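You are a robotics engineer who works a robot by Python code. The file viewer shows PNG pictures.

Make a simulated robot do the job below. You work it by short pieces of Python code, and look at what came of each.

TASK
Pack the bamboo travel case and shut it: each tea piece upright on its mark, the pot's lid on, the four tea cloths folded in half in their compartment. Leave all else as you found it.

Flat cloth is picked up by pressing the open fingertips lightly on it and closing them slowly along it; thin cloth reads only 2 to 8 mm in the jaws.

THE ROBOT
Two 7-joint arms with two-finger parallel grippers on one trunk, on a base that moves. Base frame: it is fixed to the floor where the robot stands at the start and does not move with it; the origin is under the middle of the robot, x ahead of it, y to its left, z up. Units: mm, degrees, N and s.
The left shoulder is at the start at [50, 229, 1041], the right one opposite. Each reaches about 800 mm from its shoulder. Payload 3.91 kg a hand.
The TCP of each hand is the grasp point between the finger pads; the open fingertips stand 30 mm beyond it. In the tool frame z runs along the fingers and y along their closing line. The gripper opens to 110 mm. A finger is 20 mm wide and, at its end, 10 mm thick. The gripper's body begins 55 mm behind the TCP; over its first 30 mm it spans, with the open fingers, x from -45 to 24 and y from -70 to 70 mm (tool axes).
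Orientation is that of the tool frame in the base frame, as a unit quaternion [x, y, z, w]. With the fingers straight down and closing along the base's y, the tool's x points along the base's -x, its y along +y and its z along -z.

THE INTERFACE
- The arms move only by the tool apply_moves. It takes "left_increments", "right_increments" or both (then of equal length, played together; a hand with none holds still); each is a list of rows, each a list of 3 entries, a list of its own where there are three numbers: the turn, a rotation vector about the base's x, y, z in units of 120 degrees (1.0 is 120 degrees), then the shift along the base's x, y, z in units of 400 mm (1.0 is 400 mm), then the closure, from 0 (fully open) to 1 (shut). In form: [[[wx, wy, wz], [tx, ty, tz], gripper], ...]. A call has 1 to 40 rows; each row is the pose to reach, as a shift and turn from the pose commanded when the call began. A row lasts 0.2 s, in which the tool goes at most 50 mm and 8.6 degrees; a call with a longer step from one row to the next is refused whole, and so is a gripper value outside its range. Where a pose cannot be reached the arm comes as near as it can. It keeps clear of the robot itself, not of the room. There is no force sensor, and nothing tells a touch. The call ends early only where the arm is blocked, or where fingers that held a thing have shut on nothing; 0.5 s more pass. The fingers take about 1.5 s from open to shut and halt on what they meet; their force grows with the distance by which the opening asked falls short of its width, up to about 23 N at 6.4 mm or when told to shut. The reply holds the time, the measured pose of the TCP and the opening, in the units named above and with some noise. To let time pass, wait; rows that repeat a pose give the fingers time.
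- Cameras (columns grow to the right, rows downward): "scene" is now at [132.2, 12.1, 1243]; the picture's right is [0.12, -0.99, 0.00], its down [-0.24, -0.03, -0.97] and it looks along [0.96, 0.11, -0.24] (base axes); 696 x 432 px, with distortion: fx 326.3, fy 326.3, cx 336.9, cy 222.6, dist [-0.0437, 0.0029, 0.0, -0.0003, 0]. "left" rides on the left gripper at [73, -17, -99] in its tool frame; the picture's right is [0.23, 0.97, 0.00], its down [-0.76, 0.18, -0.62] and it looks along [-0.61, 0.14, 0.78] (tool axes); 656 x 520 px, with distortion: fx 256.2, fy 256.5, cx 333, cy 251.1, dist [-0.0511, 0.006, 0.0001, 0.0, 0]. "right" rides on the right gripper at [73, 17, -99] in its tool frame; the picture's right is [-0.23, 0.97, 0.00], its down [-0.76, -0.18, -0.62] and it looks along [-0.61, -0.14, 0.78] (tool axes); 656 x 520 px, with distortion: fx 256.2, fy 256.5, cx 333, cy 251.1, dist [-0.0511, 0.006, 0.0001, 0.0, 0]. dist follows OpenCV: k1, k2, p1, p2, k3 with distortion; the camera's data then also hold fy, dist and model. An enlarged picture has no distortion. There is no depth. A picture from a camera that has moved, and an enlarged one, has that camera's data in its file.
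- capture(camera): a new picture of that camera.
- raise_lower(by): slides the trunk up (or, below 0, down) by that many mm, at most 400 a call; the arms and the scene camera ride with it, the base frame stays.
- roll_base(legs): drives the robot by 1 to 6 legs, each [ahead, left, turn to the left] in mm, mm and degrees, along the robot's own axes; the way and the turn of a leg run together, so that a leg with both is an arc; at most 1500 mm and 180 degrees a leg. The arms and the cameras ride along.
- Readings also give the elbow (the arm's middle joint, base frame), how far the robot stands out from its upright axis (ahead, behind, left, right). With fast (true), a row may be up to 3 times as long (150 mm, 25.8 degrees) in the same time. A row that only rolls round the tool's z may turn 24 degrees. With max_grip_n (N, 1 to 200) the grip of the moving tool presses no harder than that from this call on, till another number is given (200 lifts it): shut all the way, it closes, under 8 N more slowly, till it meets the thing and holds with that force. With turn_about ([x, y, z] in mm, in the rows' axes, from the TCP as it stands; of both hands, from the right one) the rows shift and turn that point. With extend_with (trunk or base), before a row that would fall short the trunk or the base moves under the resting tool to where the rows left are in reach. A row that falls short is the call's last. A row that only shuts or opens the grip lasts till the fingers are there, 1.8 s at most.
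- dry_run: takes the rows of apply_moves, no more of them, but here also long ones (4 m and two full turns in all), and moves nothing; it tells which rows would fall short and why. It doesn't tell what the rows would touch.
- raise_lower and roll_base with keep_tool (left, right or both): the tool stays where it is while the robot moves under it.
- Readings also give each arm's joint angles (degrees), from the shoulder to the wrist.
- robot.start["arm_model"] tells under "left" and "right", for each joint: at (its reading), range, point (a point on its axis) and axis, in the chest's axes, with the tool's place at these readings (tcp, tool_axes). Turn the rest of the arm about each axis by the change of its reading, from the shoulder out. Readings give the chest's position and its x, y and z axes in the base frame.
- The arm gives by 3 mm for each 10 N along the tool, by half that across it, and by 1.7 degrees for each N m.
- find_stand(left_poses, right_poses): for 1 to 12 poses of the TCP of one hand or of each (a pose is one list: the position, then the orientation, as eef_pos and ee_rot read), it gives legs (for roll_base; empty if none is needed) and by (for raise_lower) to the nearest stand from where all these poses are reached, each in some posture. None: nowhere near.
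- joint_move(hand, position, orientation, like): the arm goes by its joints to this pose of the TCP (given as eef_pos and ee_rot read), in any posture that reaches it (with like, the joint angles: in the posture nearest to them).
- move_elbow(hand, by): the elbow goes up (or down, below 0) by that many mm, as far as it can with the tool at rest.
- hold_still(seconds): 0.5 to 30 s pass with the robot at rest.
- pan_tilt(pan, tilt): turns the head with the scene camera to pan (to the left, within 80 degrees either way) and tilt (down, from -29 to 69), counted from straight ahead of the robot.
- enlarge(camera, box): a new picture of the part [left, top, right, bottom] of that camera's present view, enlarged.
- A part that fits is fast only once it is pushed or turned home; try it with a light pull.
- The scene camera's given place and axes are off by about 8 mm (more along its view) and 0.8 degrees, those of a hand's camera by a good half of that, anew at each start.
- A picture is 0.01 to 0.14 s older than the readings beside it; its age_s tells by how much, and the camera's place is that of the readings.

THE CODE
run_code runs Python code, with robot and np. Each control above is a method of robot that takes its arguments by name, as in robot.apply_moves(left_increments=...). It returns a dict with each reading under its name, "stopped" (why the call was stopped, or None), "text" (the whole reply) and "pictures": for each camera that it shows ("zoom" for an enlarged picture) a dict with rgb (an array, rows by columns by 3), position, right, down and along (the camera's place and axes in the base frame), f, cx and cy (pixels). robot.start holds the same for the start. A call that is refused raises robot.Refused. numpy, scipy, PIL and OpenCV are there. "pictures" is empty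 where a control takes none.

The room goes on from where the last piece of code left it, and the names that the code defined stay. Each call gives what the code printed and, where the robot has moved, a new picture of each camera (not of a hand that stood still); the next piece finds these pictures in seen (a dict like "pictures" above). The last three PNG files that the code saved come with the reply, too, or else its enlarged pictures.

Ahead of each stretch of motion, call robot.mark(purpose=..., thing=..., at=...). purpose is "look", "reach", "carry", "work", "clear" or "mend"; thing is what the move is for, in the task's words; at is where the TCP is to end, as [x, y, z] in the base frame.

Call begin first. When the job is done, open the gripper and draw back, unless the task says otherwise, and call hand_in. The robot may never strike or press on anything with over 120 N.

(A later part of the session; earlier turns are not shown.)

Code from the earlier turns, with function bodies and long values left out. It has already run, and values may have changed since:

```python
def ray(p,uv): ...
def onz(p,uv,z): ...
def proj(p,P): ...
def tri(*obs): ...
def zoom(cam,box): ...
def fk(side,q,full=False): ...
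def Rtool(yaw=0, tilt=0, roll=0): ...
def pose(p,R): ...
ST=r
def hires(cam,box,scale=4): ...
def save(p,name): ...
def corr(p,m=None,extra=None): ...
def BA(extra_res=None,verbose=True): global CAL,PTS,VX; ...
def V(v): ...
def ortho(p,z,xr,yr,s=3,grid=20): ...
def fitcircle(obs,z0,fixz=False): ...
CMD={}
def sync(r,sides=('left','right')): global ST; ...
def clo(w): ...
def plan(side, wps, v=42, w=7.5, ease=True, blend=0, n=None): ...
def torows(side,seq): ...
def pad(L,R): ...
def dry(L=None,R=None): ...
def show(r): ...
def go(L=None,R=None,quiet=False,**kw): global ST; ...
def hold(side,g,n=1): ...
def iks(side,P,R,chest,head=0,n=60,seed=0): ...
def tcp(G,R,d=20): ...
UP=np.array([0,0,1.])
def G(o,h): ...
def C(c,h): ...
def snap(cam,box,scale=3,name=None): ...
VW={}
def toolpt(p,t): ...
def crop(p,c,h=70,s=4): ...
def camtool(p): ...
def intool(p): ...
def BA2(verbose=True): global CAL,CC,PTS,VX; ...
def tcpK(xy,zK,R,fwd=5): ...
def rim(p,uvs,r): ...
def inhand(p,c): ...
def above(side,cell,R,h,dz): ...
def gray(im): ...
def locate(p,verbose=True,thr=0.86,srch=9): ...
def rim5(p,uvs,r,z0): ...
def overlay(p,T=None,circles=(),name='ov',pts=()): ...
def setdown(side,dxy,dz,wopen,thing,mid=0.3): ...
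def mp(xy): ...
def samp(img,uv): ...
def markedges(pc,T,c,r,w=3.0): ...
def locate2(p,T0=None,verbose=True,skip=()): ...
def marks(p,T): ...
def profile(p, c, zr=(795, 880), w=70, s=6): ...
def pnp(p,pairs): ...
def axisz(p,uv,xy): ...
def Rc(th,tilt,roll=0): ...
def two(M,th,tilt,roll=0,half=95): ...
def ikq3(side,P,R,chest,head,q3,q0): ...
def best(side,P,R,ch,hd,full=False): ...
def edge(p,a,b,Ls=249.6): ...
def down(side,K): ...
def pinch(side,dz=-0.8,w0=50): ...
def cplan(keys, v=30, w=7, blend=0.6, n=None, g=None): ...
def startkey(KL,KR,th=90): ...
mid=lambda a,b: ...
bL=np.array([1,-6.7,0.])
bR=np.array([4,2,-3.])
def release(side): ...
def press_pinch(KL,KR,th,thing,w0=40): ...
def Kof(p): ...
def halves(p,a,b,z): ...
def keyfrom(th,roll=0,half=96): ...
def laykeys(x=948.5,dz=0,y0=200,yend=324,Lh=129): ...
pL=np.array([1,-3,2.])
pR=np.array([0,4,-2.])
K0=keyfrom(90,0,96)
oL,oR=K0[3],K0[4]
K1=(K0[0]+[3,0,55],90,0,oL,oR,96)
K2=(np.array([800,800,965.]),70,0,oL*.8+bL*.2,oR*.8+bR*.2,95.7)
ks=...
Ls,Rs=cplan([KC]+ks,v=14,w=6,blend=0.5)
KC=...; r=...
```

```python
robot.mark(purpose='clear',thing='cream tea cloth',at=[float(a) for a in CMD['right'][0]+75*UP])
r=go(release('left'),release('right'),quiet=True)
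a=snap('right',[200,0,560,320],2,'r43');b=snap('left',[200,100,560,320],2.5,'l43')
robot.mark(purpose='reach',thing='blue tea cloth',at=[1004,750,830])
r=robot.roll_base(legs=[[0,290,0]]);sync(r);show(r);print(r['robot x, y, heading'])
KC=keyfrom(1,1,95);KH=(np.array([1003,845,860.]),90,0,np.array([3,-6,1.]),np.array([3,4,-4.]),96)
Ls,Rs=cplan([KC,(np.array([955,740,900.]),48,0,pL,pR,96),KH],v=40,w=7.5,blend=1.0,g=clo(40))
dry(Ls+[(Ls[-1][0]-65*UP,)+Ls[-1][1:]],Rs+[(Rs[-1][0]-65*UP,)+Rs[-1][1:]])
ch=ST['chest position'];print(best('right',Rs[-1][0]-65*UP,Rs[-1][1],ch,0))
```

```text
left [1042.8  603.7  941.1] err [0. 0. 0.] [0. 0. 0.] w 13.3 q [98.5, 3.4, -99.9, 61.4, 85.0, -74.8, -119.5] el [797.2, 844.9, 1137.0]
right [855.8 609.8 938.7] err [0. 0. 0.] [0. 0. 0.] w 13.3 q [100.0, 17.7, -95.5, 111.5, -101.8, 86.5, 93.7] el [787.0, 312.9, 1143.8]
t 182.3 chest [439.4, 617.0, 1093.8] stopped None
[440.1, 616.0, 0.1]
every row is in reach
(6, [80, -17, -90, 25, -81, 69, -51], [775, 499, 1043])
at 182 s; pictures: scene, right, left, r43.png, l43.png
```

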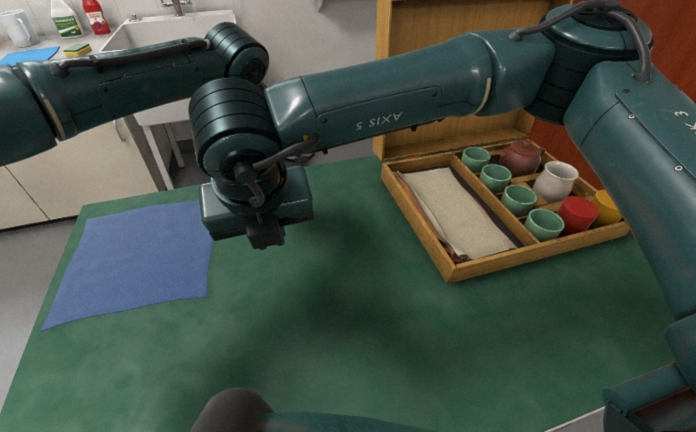

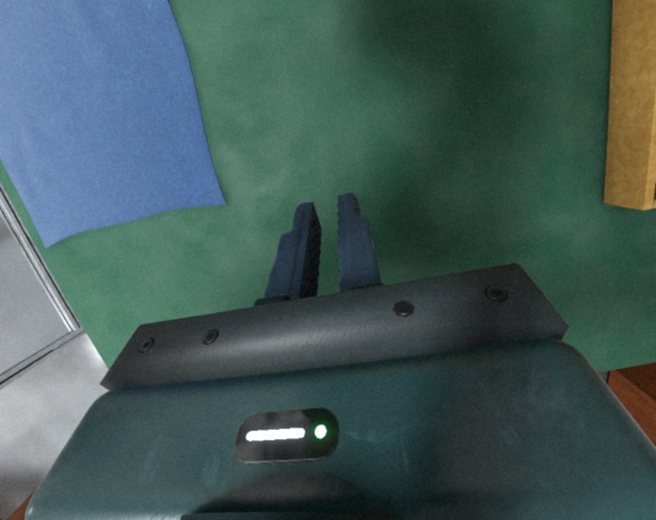

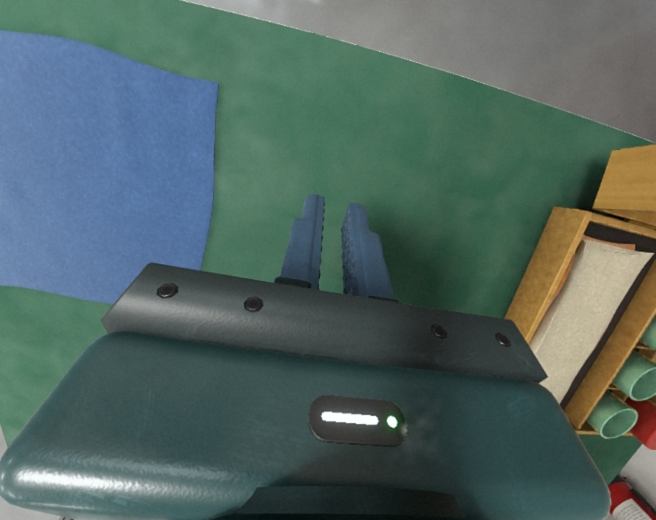

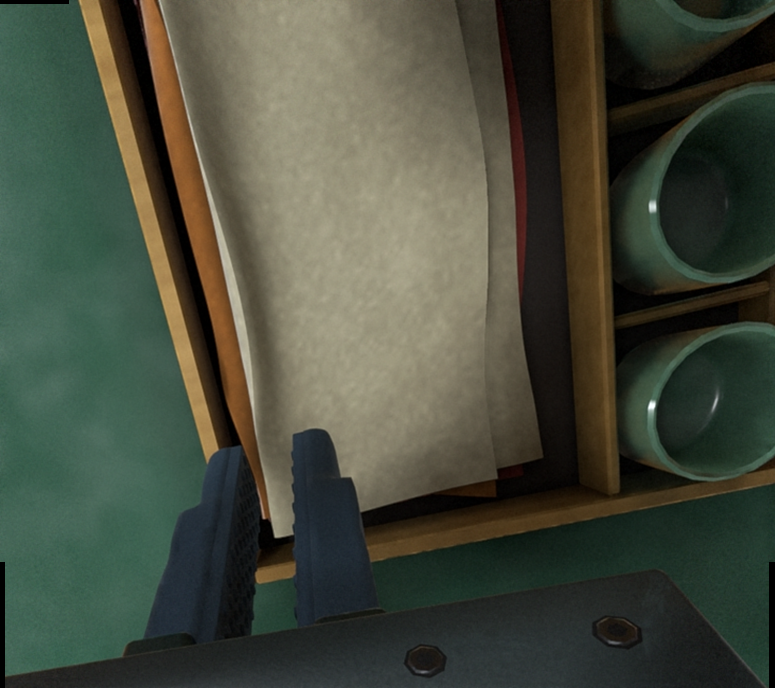

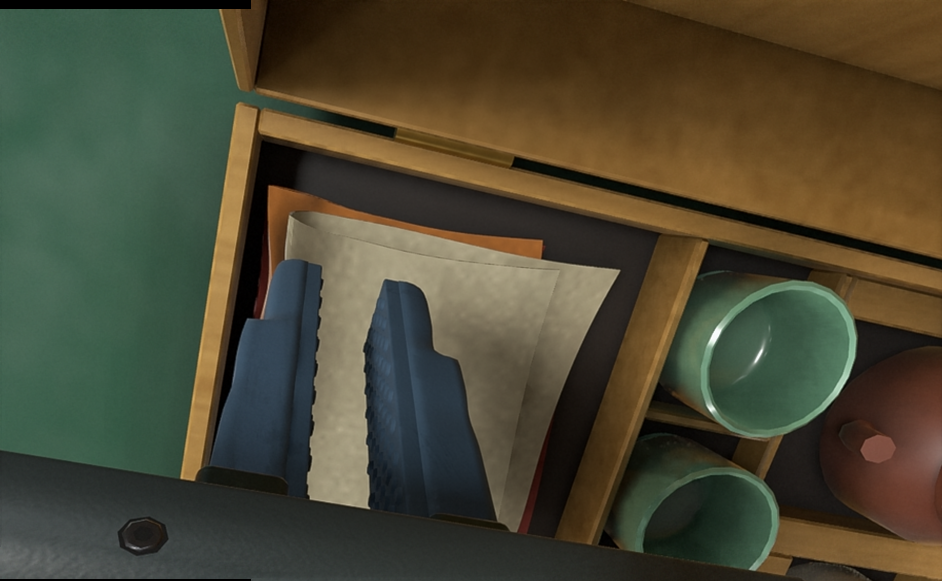

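```python
TILT=23
KC=keyfrom(1,1,95)
Ls,Rs=cplan([KC,(np.array([955,740,900.]),48,0,pL,pR,96),KH],v=40,w=7.3,blend=1.0,g=clo(40))
if 'every row' in dry(Ls+[(Ls[-1][0]+[8,4,-65],)+Ls[-1][1:]],Rs+[(Rs[-1][0]+[8,4,-65],)+Rs[-1][1:]])['text']:
    r=go(Ls,Rs)
    a=snap('right',[90,0,600,330],2,'r44');b=snap('left',[60,60,600,330],2,'l44')
```

```text
every row is in reach
left [1005.8  931.6  892.1] err [-0.2 -0.9 -0.4] [ 0.1 -0.1  0.1] w 40.2 q [98.8, 34.8, -110.6, 72.0, 83.0, -91.1, -53.6] el [751.9, 1007.1, 1127.1]
right [1005.2  750.6  887.3] err [-0.8  0.1 -0.2] [0.  0.1 0.2] w 40.2 q [85.2, -11.4, -86.1, 36.2, -80.5, 72.5, -45.3] el [789.1, 469.0, 1070.0]
t 185.6 chest [439.6, 616.0, 1093.2] stopped None
at 186 s; pictures: scene, right, left, r44.png, l44.png
```

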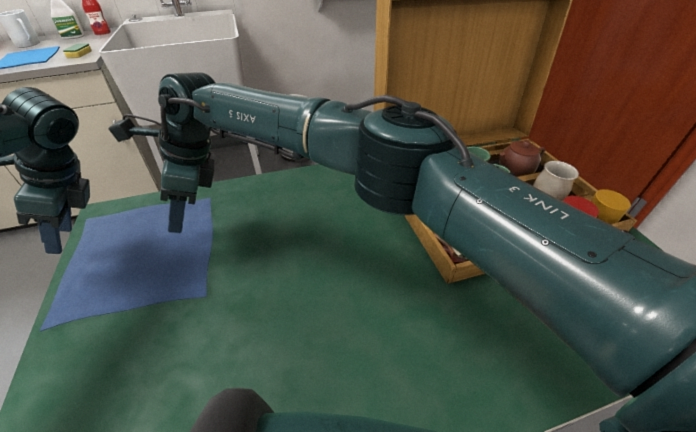

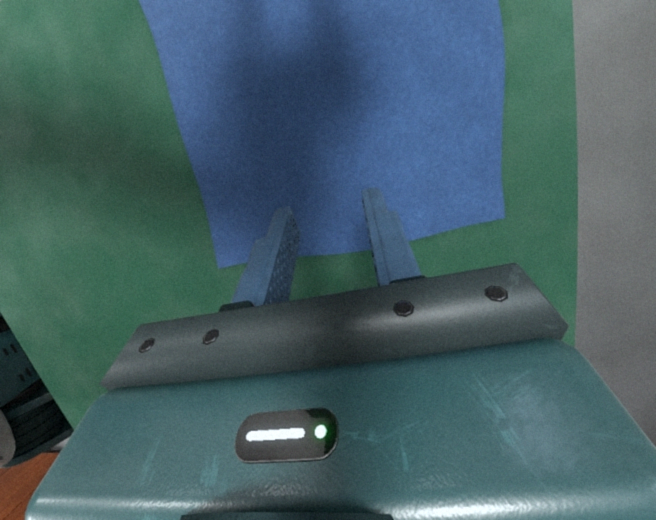

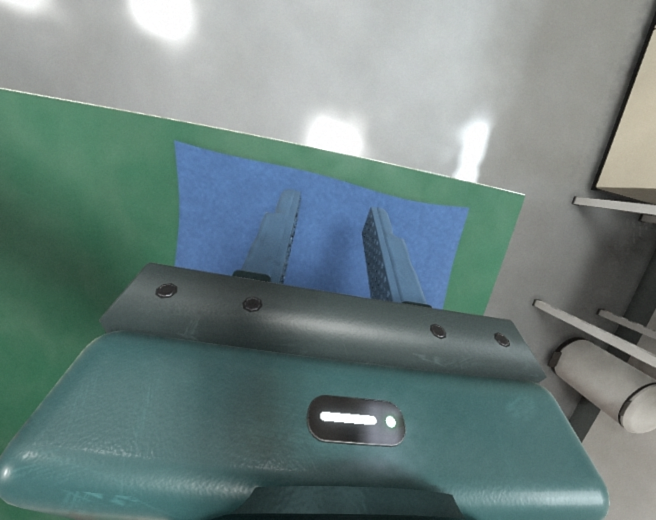

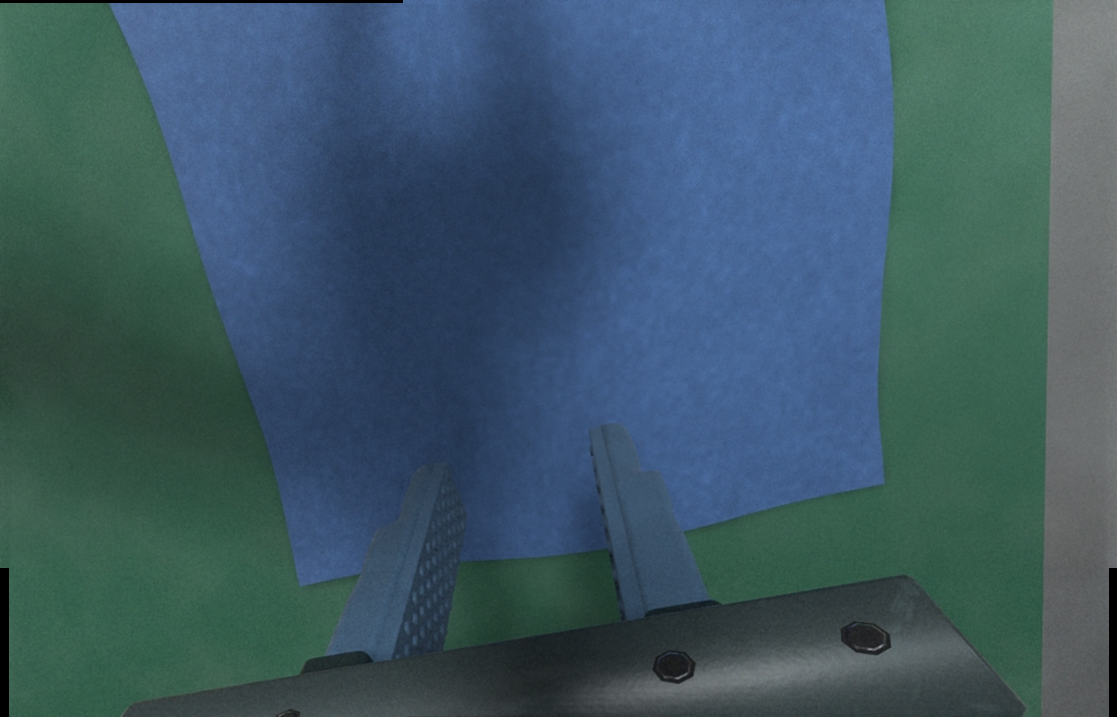

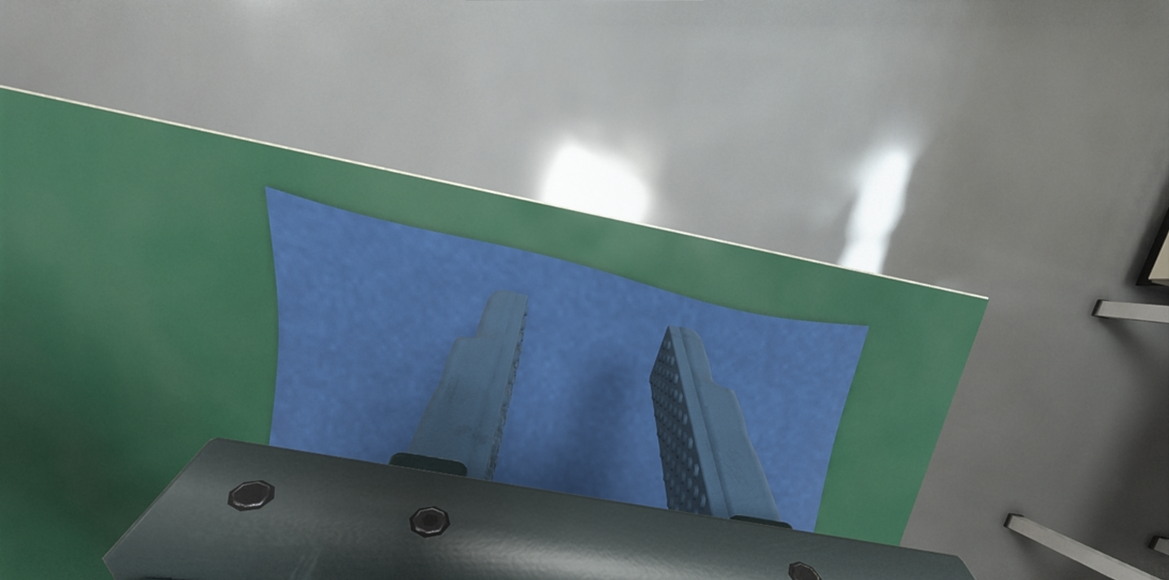

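```python
ra,rb=edge(VW['r44'],(301,586),(884,484))
la,lb=edge(VW['l44'],(265,185),(868,326))
KL=np.array([(la[0]+lb[0])/2+1,(la[1]+lb[1])/2-32,la[2]-1.0]);KR=np.array([(ra[0]+rb[0])/2+1.5,(ra[1]+rb[1])/2+26,ra[2]-1.0]);print(KL,KR)
KL,KR=press_pinch(KL,KR,90,'blue tea cloth')
a=snap('right',[130,30,560,310],2.5,'r45');b=snap('left',[100,60,560,300],2.5,'l45')
```

```text
right [885.4 728.4 797.1] [1135.   724.6  797.1] mid [1010.2  726.5  797.1]
left [881.9 968.5 801.2] [1131.5  966.1  801.2] mid [1006.7  967.3  801.2]
[1007.7  935.3  800.2] [1011.7  752.5  796.1]
left [1007.5  931.7  832.8] err [-0.2 -1.1  1.1] [ 0.1 -0.3  0. ] w 40.2 q [92.1, 33.4, -111.0, 69.1, 79.9, -85.7, -52.4] el [758.1, 1001.1, 1096.0]
right [1011.2  748.9  828.5] err [-0.5 -1.1  0.8] [-0.1 -0.1  0.1] w 40.2 q [79.5, -15.0, -87.4, 27.4, -81.5, 68.4, -51.7] el [778.9, 487.0, 1041.0]
t 187.2 chest [439.3, 615.9, 1093.3] stopped None
left [1007.4  931.2  833.3] err [-0.3 -1.6  2.7] [-0.2  0.1  0.2] w 2.0 q [91.9, 33.2, -110.7, 68.5, 80.2, -86.0, -52.7] el [759.1, 999.9, 1094.9]
right [1010.9  749.9  828.8] err [-0.8 -0.1  2.5] [0.2 0.1 0.3] w 2.0 q [79.4, -15.6, -87.1, 26.2, -81.2, 68.6, -52.5] el [778.0, 490.0, 1041.0]
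t 191.2 chest [438.6, 616.0, 1093.1] stopped None
at 191 s; pictures: scene, right, left, r45.png, l45.png
```

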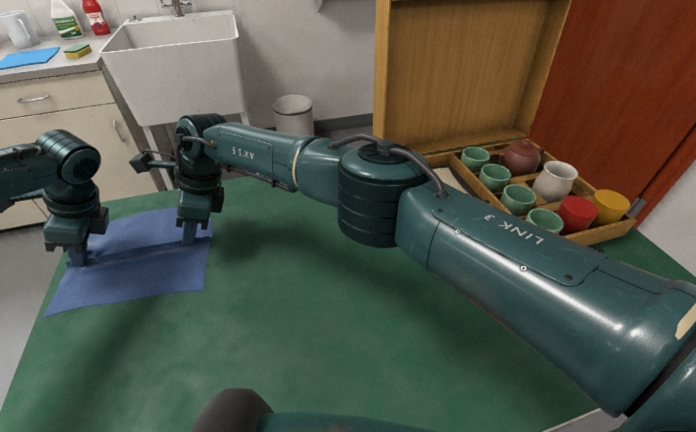

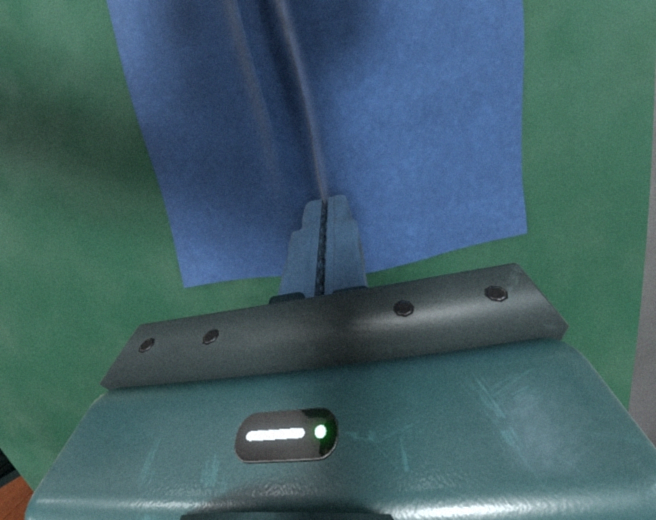

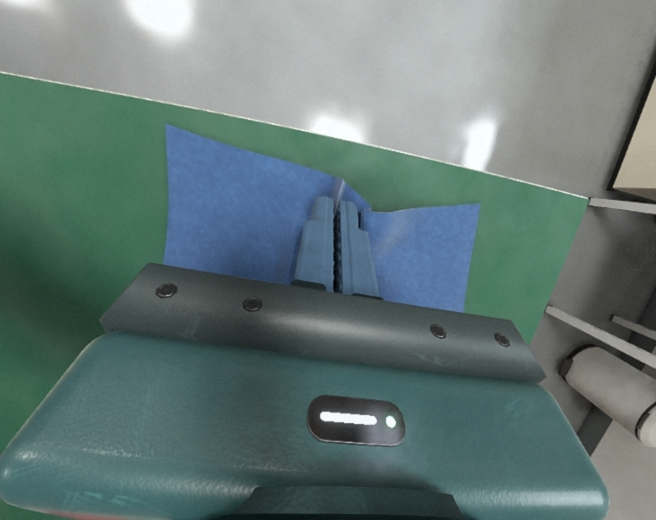

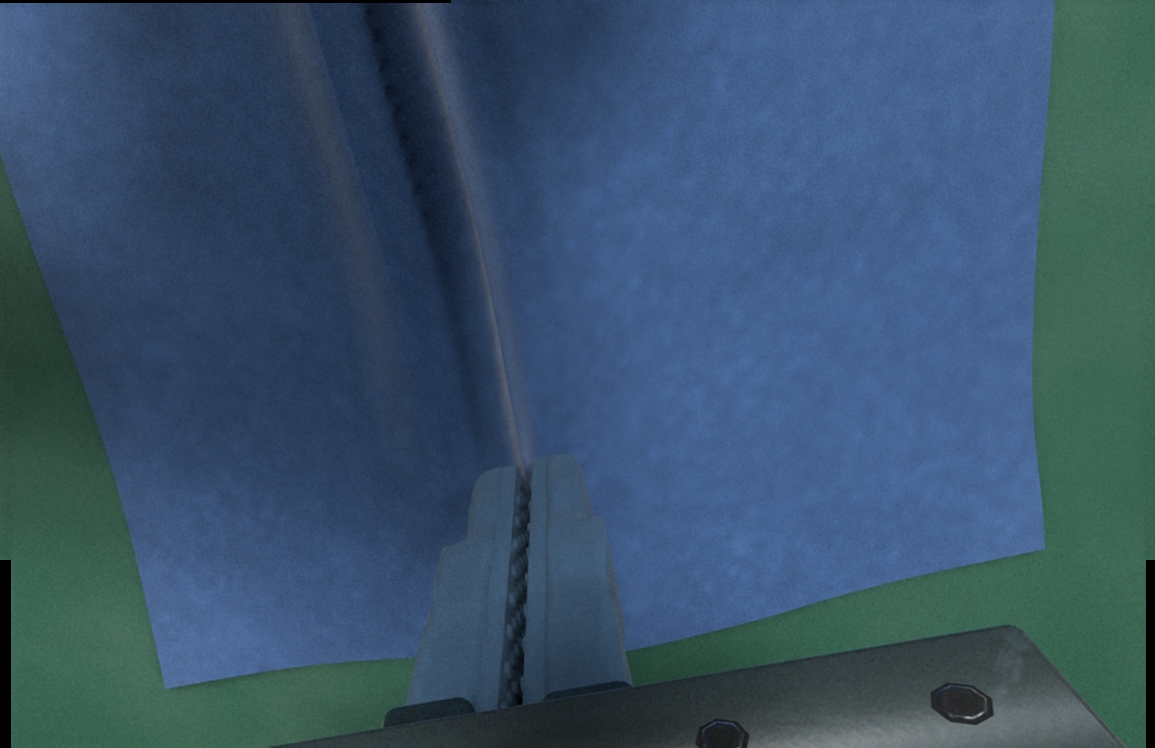

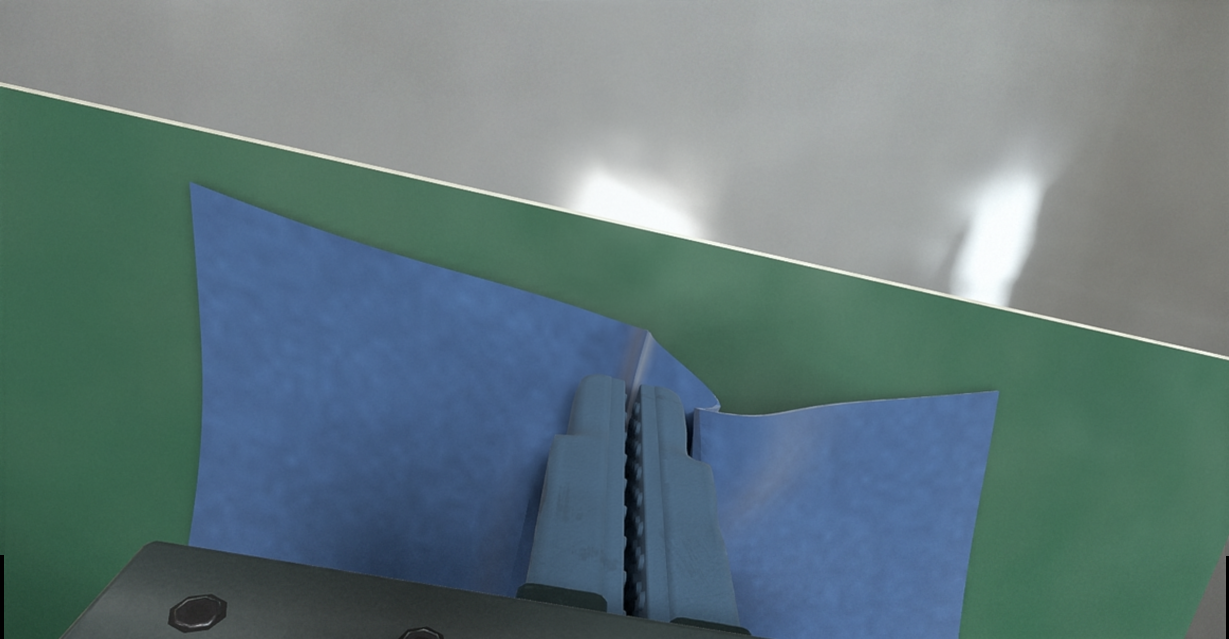

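```python
halves(VW['r45'],(165,688),(1045,549),797.1);halves(VW['l45'],(190,182),(999,391),801.2)
K0=keyfrom(90,0,96);oL,oR=K0[3],K0[4];print(oL,oR)
K1=(K0[0]+[-6,-3,55],90,0,oL,oR,96);K2=(np.array([950,790,970.]),66,0,oL*.75+bL*.25,oR*.75+bR*.25,95.7)
Ls,Rs=cplan([K0,K1,K2],v=23,w=5)
r=dry(Ls,Rs)
if 'every row' in r['text']:
    robot.mark(purpose='carry',thing='blue tea cloth',at=[853,312,868])
    r=go(Ls,Rs)
    b=hires('scene',[0,130,300,360],2.5);save(b,'s46')
```

```text
right [898.8 732.8 797.1] [1122.3  727.8  797.1] K [1010.8  752.5  797.3] bottom half 112.1 top half 111.4
left [906.5 973.3 801.2] [1100.7  968.8  801.2] K [1007.3  933.6  801.8] bottom half 100.6 top half 93.5
[-2.  -4.6  2.1] [ 2.   4.6 -2.1]
every row is in reach
left [ 986.1  868.6 1003.6] err [-0.6 -1.4  0.5] [-0.   0.2 -0.1] w 2.0 q [110.2, 35.2, -105.1, 85.0, 85.5, -97.5, -67.9] el [738.9, 1008.1, 1180.9]
right [913.  703.  998.9] err [ 0.5 -1.2 -0.3] [0.2 0.1 0.2] w 2.0 q [99.4, 10.9, -87.5, 86.6, -85.1, 72.1, 10.7] el [793.8, 349.2, 1146.1]
t 194.2 chest [439.5, 616.1, 1094.7] stopped None
at 195 s; pictures: scene, right, left, s46.png
```

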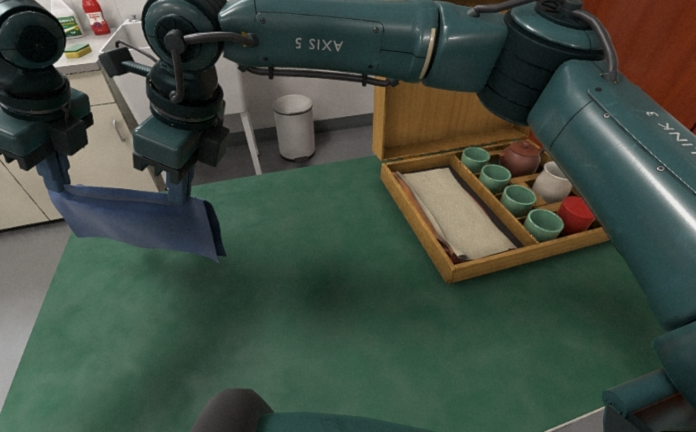

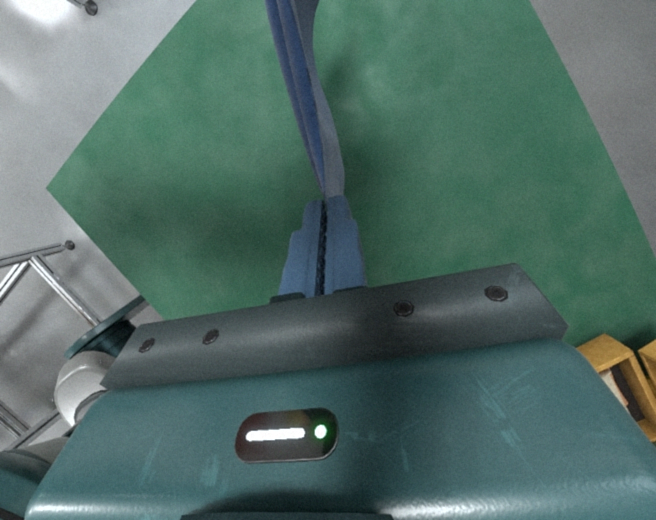

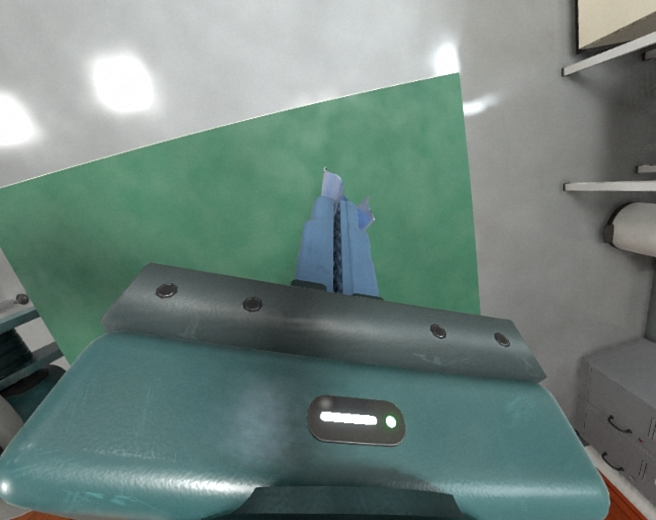

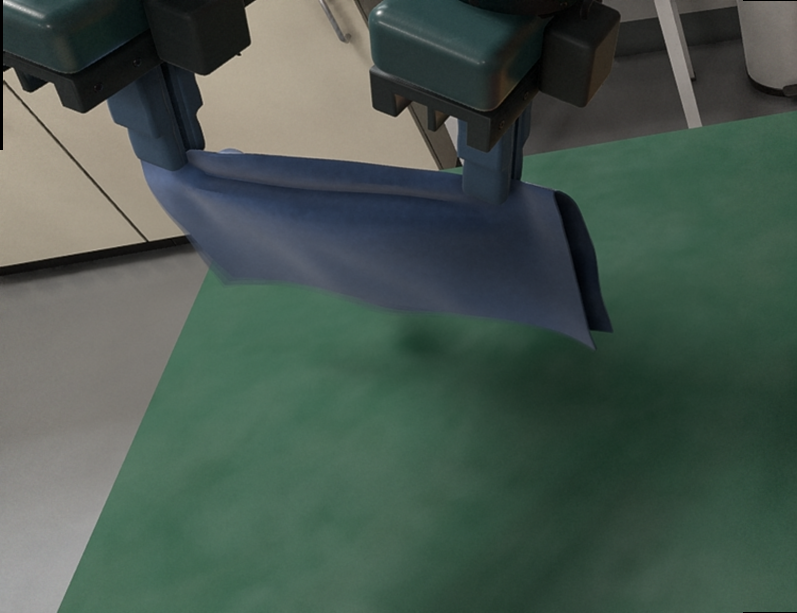

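```python
b=snap('left',[285,150,405,260],6,'l47');b=hires('scene',[20,150,130,250],6);save(b,'s47');a=snap('right',[230,0,400,230],3,'r47')
```

```text
at 196 s; pictures: l47.png, s47.png, r47.png
```

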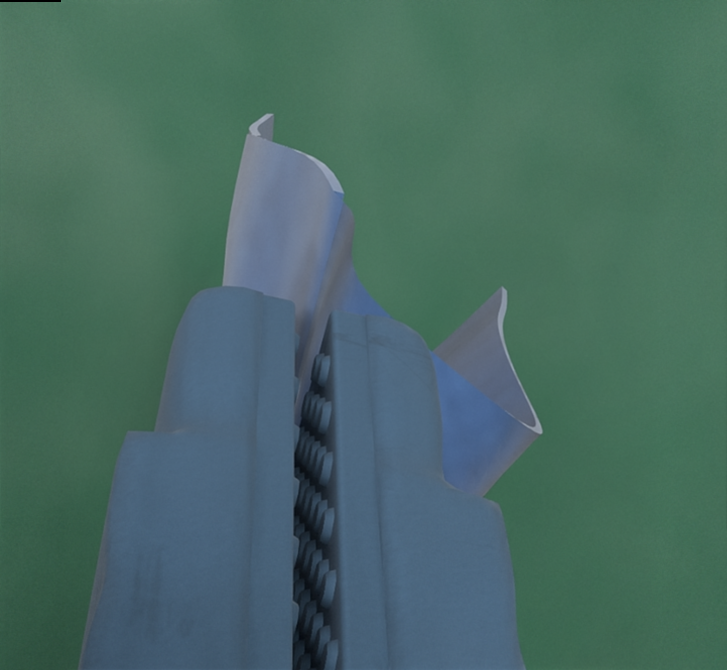

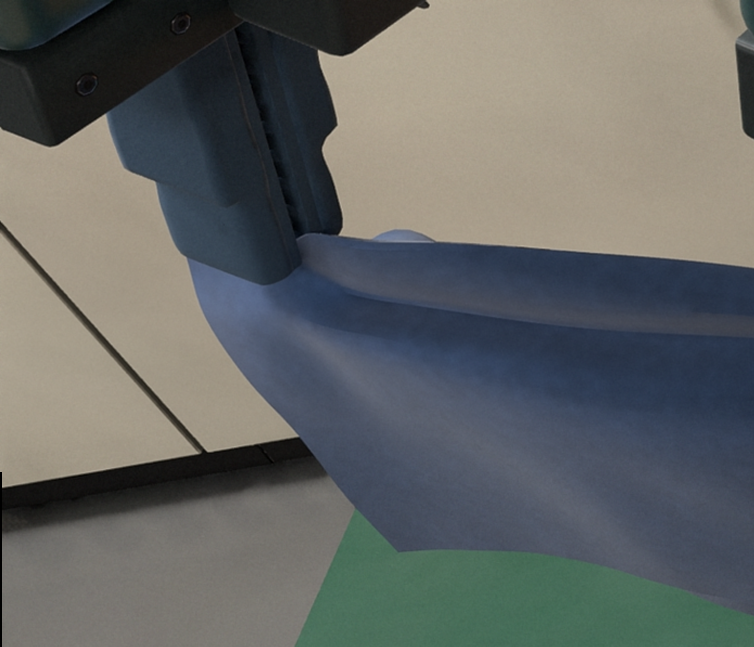

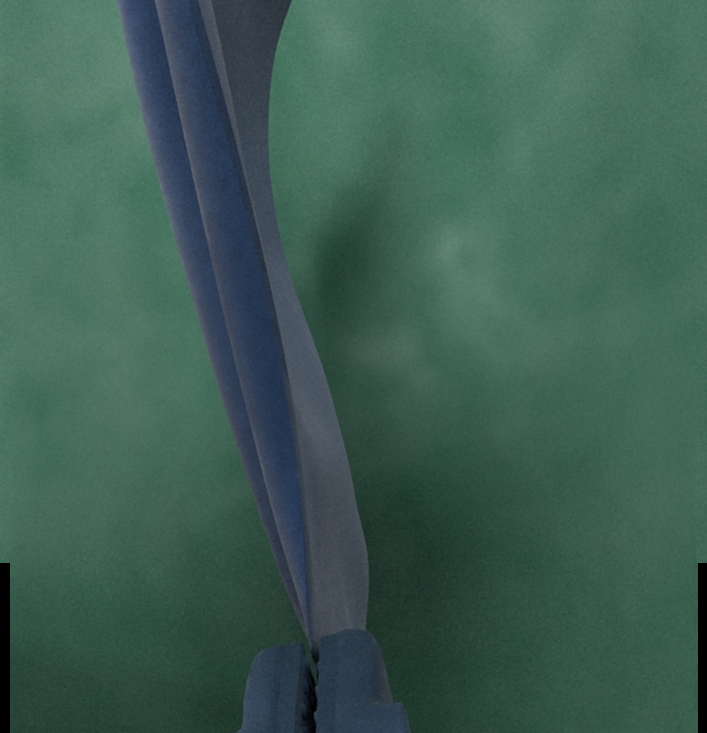

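```python
robot.mark(purpose='carry',thing='blue tea cloth',at=[853,312,868])
r=robot.roll_base(legs=[[0,-307,0]]);sync(r);show(r);print(r['robot x, y, heading'])
KC=keyfrom(66,0,95.7)
K3=(np.array([945,400,992.]),30,3,mid(oL,bL),mid(oR,bR),95.3);K4=(np.array([949,295,993.]),2,8,bL,bR,95);K5=(np.array([949,232,975.]),1,12,bL,bR,95)
Ls,Rs=cplan([KC,K3,K4,K5],v=26,w=6,blend=1.0)
if not r['stopped'] and 'every row' in dry(Ls,Rs)['text']:
    r=go(Ls,Rs);KC=K5
    b=hires('scene',[220,130,400,340],3);save(b,'s48')
    a=snap('right',[100,0,560,320],2,'r48');b=snap('left',[100,60,560,320],2,'l48')
```

```text
left [ 986.7  563.6 1003. ] err [0. 0. 0.] [0. 0. 0.] w 2.0 q [110.2, 35.2, -105.1, 85.0, 85.5, -97.5, -67.9] el [738.9, 703.1, 1181.2]
right [913.5 398.  998.6] err [0. 0. 0.] [0. 0. 0.] w 2.0 q [99.3, 10.8, -87.5, 86.6, -85.1, 72.0, 10.6] el [795.1, 44.0, 1145.9]
t 198.8 chest [440.1, 311.0, 1094.7] stopped None
[443.8, 309.8, 0.1]
every row is in reach
left [1042.   232.6 1006.1] err [-0.4 -0.9  0.3] [ 0.2  0.1 -0. ] w 2.0 q [101.4, -1.7, -93.0, 56.5, 87.0, -72.3, -116.7] el [793.1, 511.0, 1154.9]
right [ 856.4  238.2 1002.8] err [ 1.  -0.7 -0. ] [-0.2 -0.  -0.3] w 2.0 q [114.3, 23.4, -99.3, 115.9, -92.9, 92.6, 87.1] el [758.1, -23.0, 1211.9]
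t 202.7 chest [440.1, 310.6, 1094.7] stopped None
at 203 s; pictures: scene, right, left, s48.png, r48.png, l48.png
```

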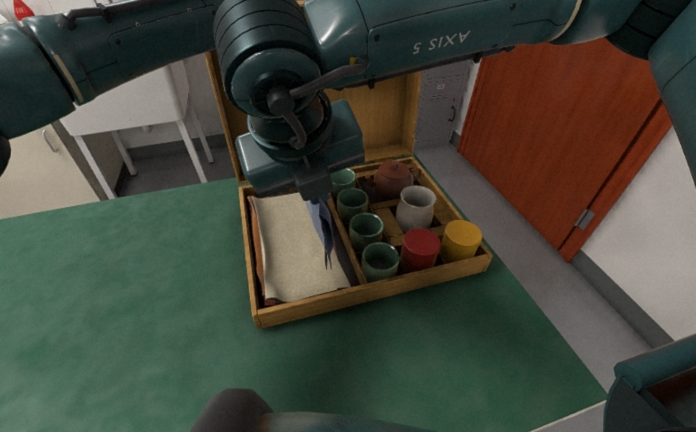

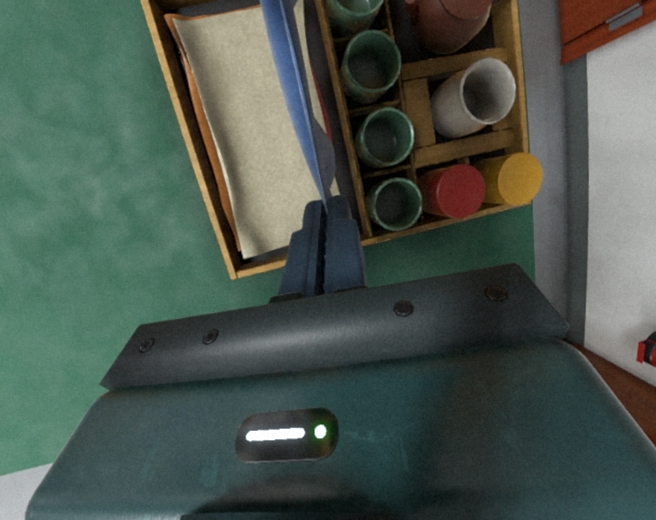

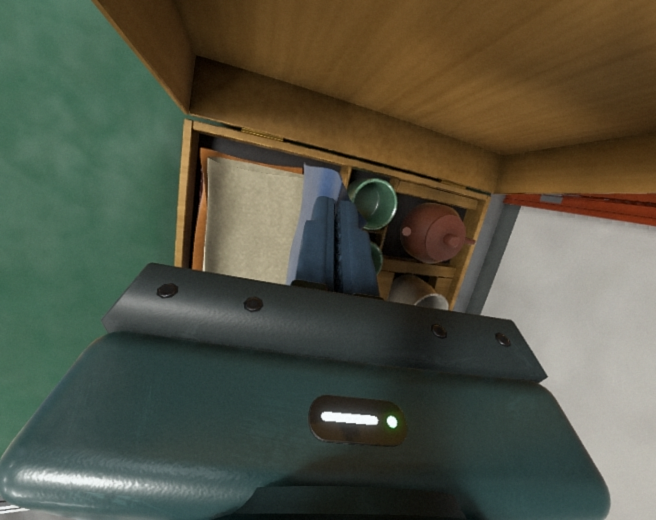

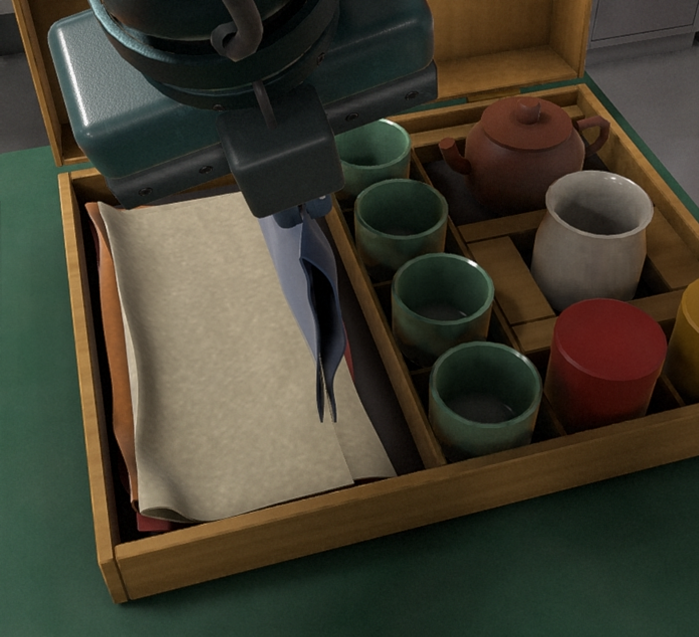

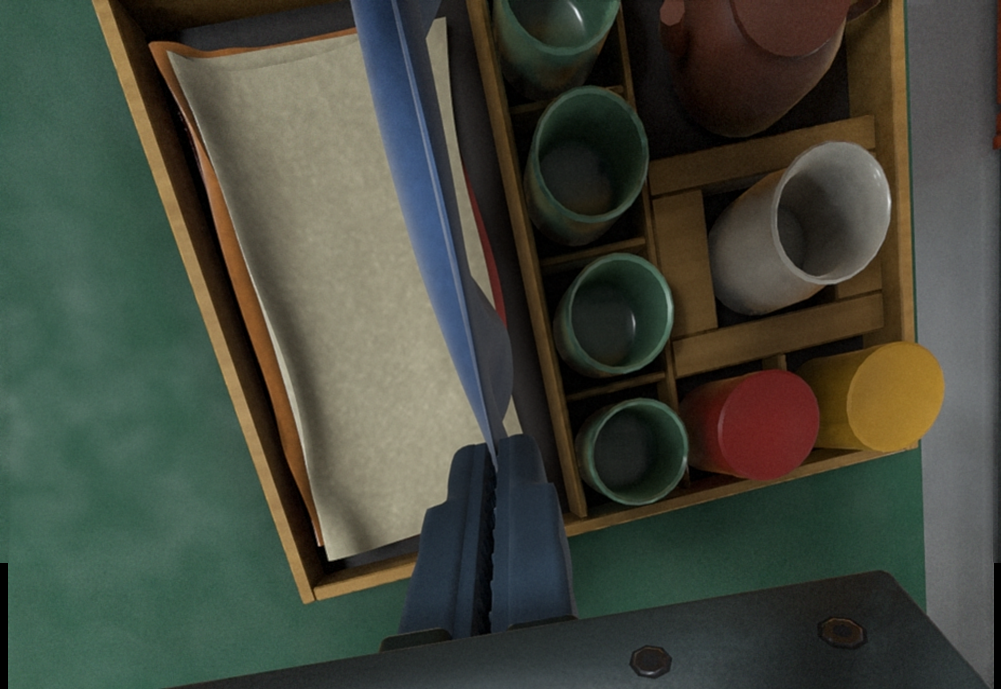

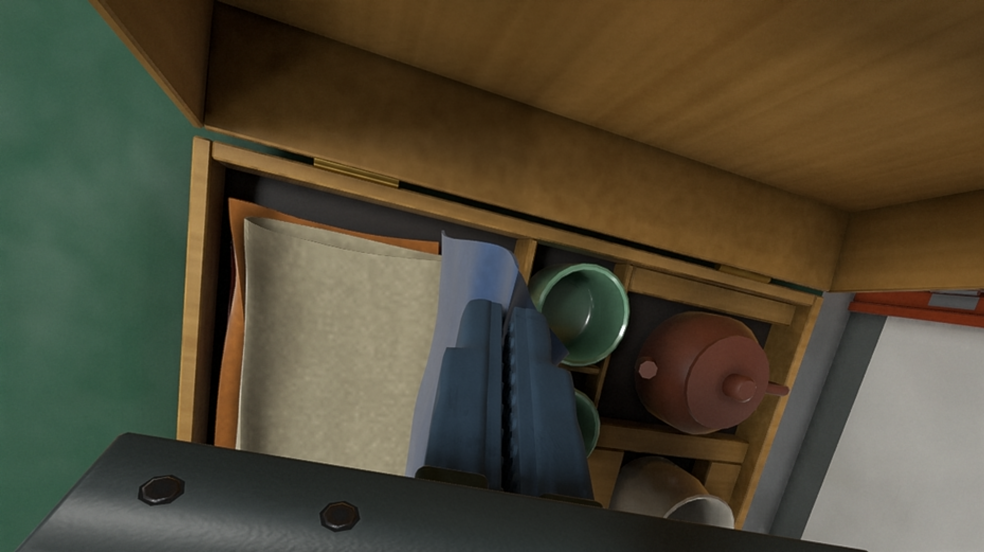

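```python
print('far corner',onz(corr(VW['l48']),(442,232),868),'cBL',onz(corr(VW['l48']),(193,137),841)-PTS['cBL'])
ks=[(np.array([945.5,y,z]),1,ro,bL,bR,95) for y,z,ro in [(197,954,14),(197,942,14),(230,914,13),(266,885,9),(293,859,5),(306,845,2),(312,839,1)]]
Ls,Rs=cplan([KC]+ks,v=14,w=6,blend=0.5)
if 'every row' in dry(Ls,Rs)['text']:
    robot.mark(purpose='carry',thing='blue tea cloth',at=[float(a) for a in Rs[-1][0]])
    r=go(Ls,Rs);KC=ks[-1]
    a=snap('right',[200,0,560,320],2,'r49');b=snap('left',[200,100,560,320],3,'l49')
```

```text
far corner [1083.2  231.2  868. ] cBL [-0.9 -7.6  0.2]
every row is in reach
left [1038.6  306.8  870.6] err [-0.4 -0.7  0.1] [-0.1 -0.1  0.1] w 2.0 q [92.7, 6.2, -104.2, 67.5, 76.6, -67.1, -112.2] el [799.9, 553.9, 1104.1]
right [852.4 312.7 867.8] err [ 0.4 -0.1  0.3] [-0.3 -0.2  0. ] w 2.0 q [97.3, 13.7, -106.8, 112.1, -112.3, 78.3, 101.9] el [794.8, 27.1, 1128.1]
t 206.9 chest [440.1, 310.2, 1094.3] stopped None
at 207 s; pictures: scene, right, left, r49.png, l49.png
```

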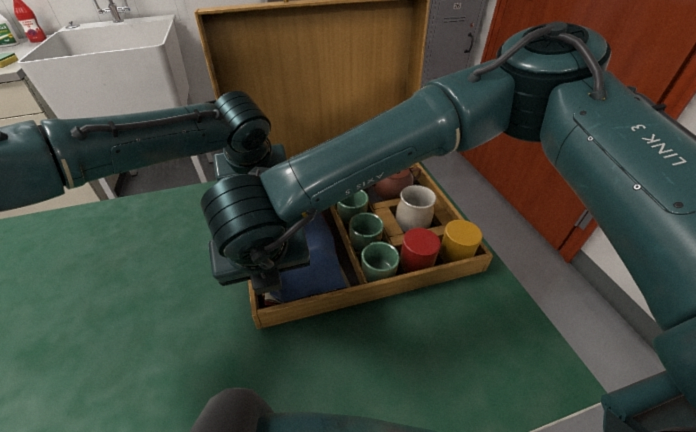

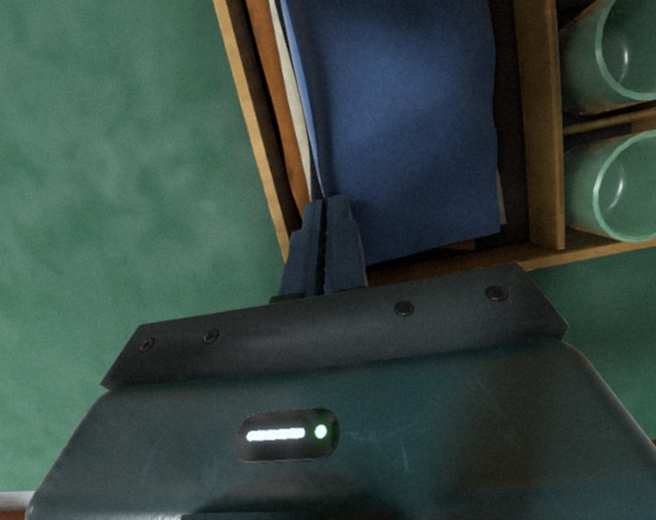

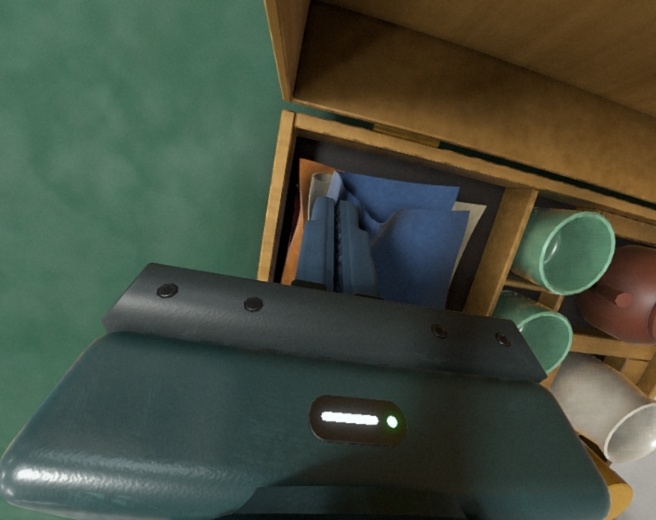

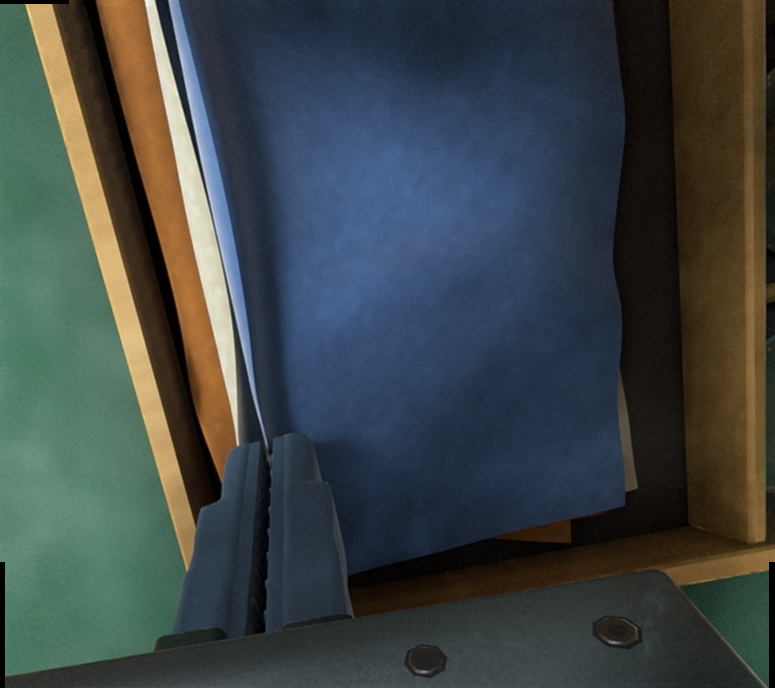

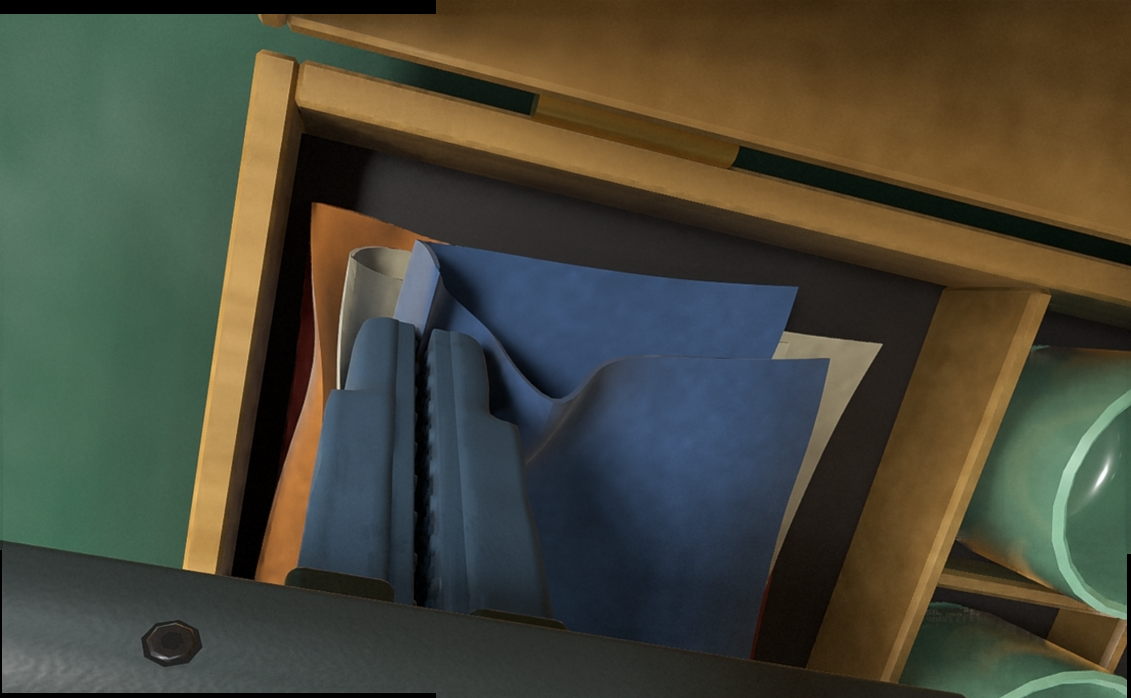

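```python
KE=(np.array([946,318,839.]),1,1,bL,bR,95.5)
Ls,Rs=cplan([KC,KE],v=5,w=4,n=2)
robot.mark(purpose='work',thing='blue tea cloth',at=[float(a) for a in Rs[-1][0]])
r=go(Ls,Rs,quiet=True)
robot.mark(purpose='clear',thing='blue tea cloth',at=[float(a) for a in Rs[-1][0]+75*UP])
r=go(release('left'),release('right'))
a=snap('right',[200,0,560,320],2.5,'r50');b=snap('left',[200,100,560,320],3,'l50');b=hires('scene',[220,150,400,340],4);save(b,'s50')
```

```text
left [1039.7  307.9  945.9] err [-0.3 -0.6  0.4] [-0.1 -0.1 -0.1] w 13.3 q [99.6, 7.0, -100.6, 68.0, 82.1, -73.1, -115.5] el [796.0, 558.0, 1143.1]
right [851.7 313.7 942.9] err [-0.3 -0.1  0.4] [-0.2 -0.3 -0.1] w 12.9 q [104.1, 15.2, -99.1, 112.9, -102.6, 83.8, 97.9] el [785.8, 20.1, 1165.9]
t 209.4 chest [440.1, 310.3, 1094.7] stopped None
at 209 s; pictures: scene, right, left, r50.png, l50.png, s50.png
```

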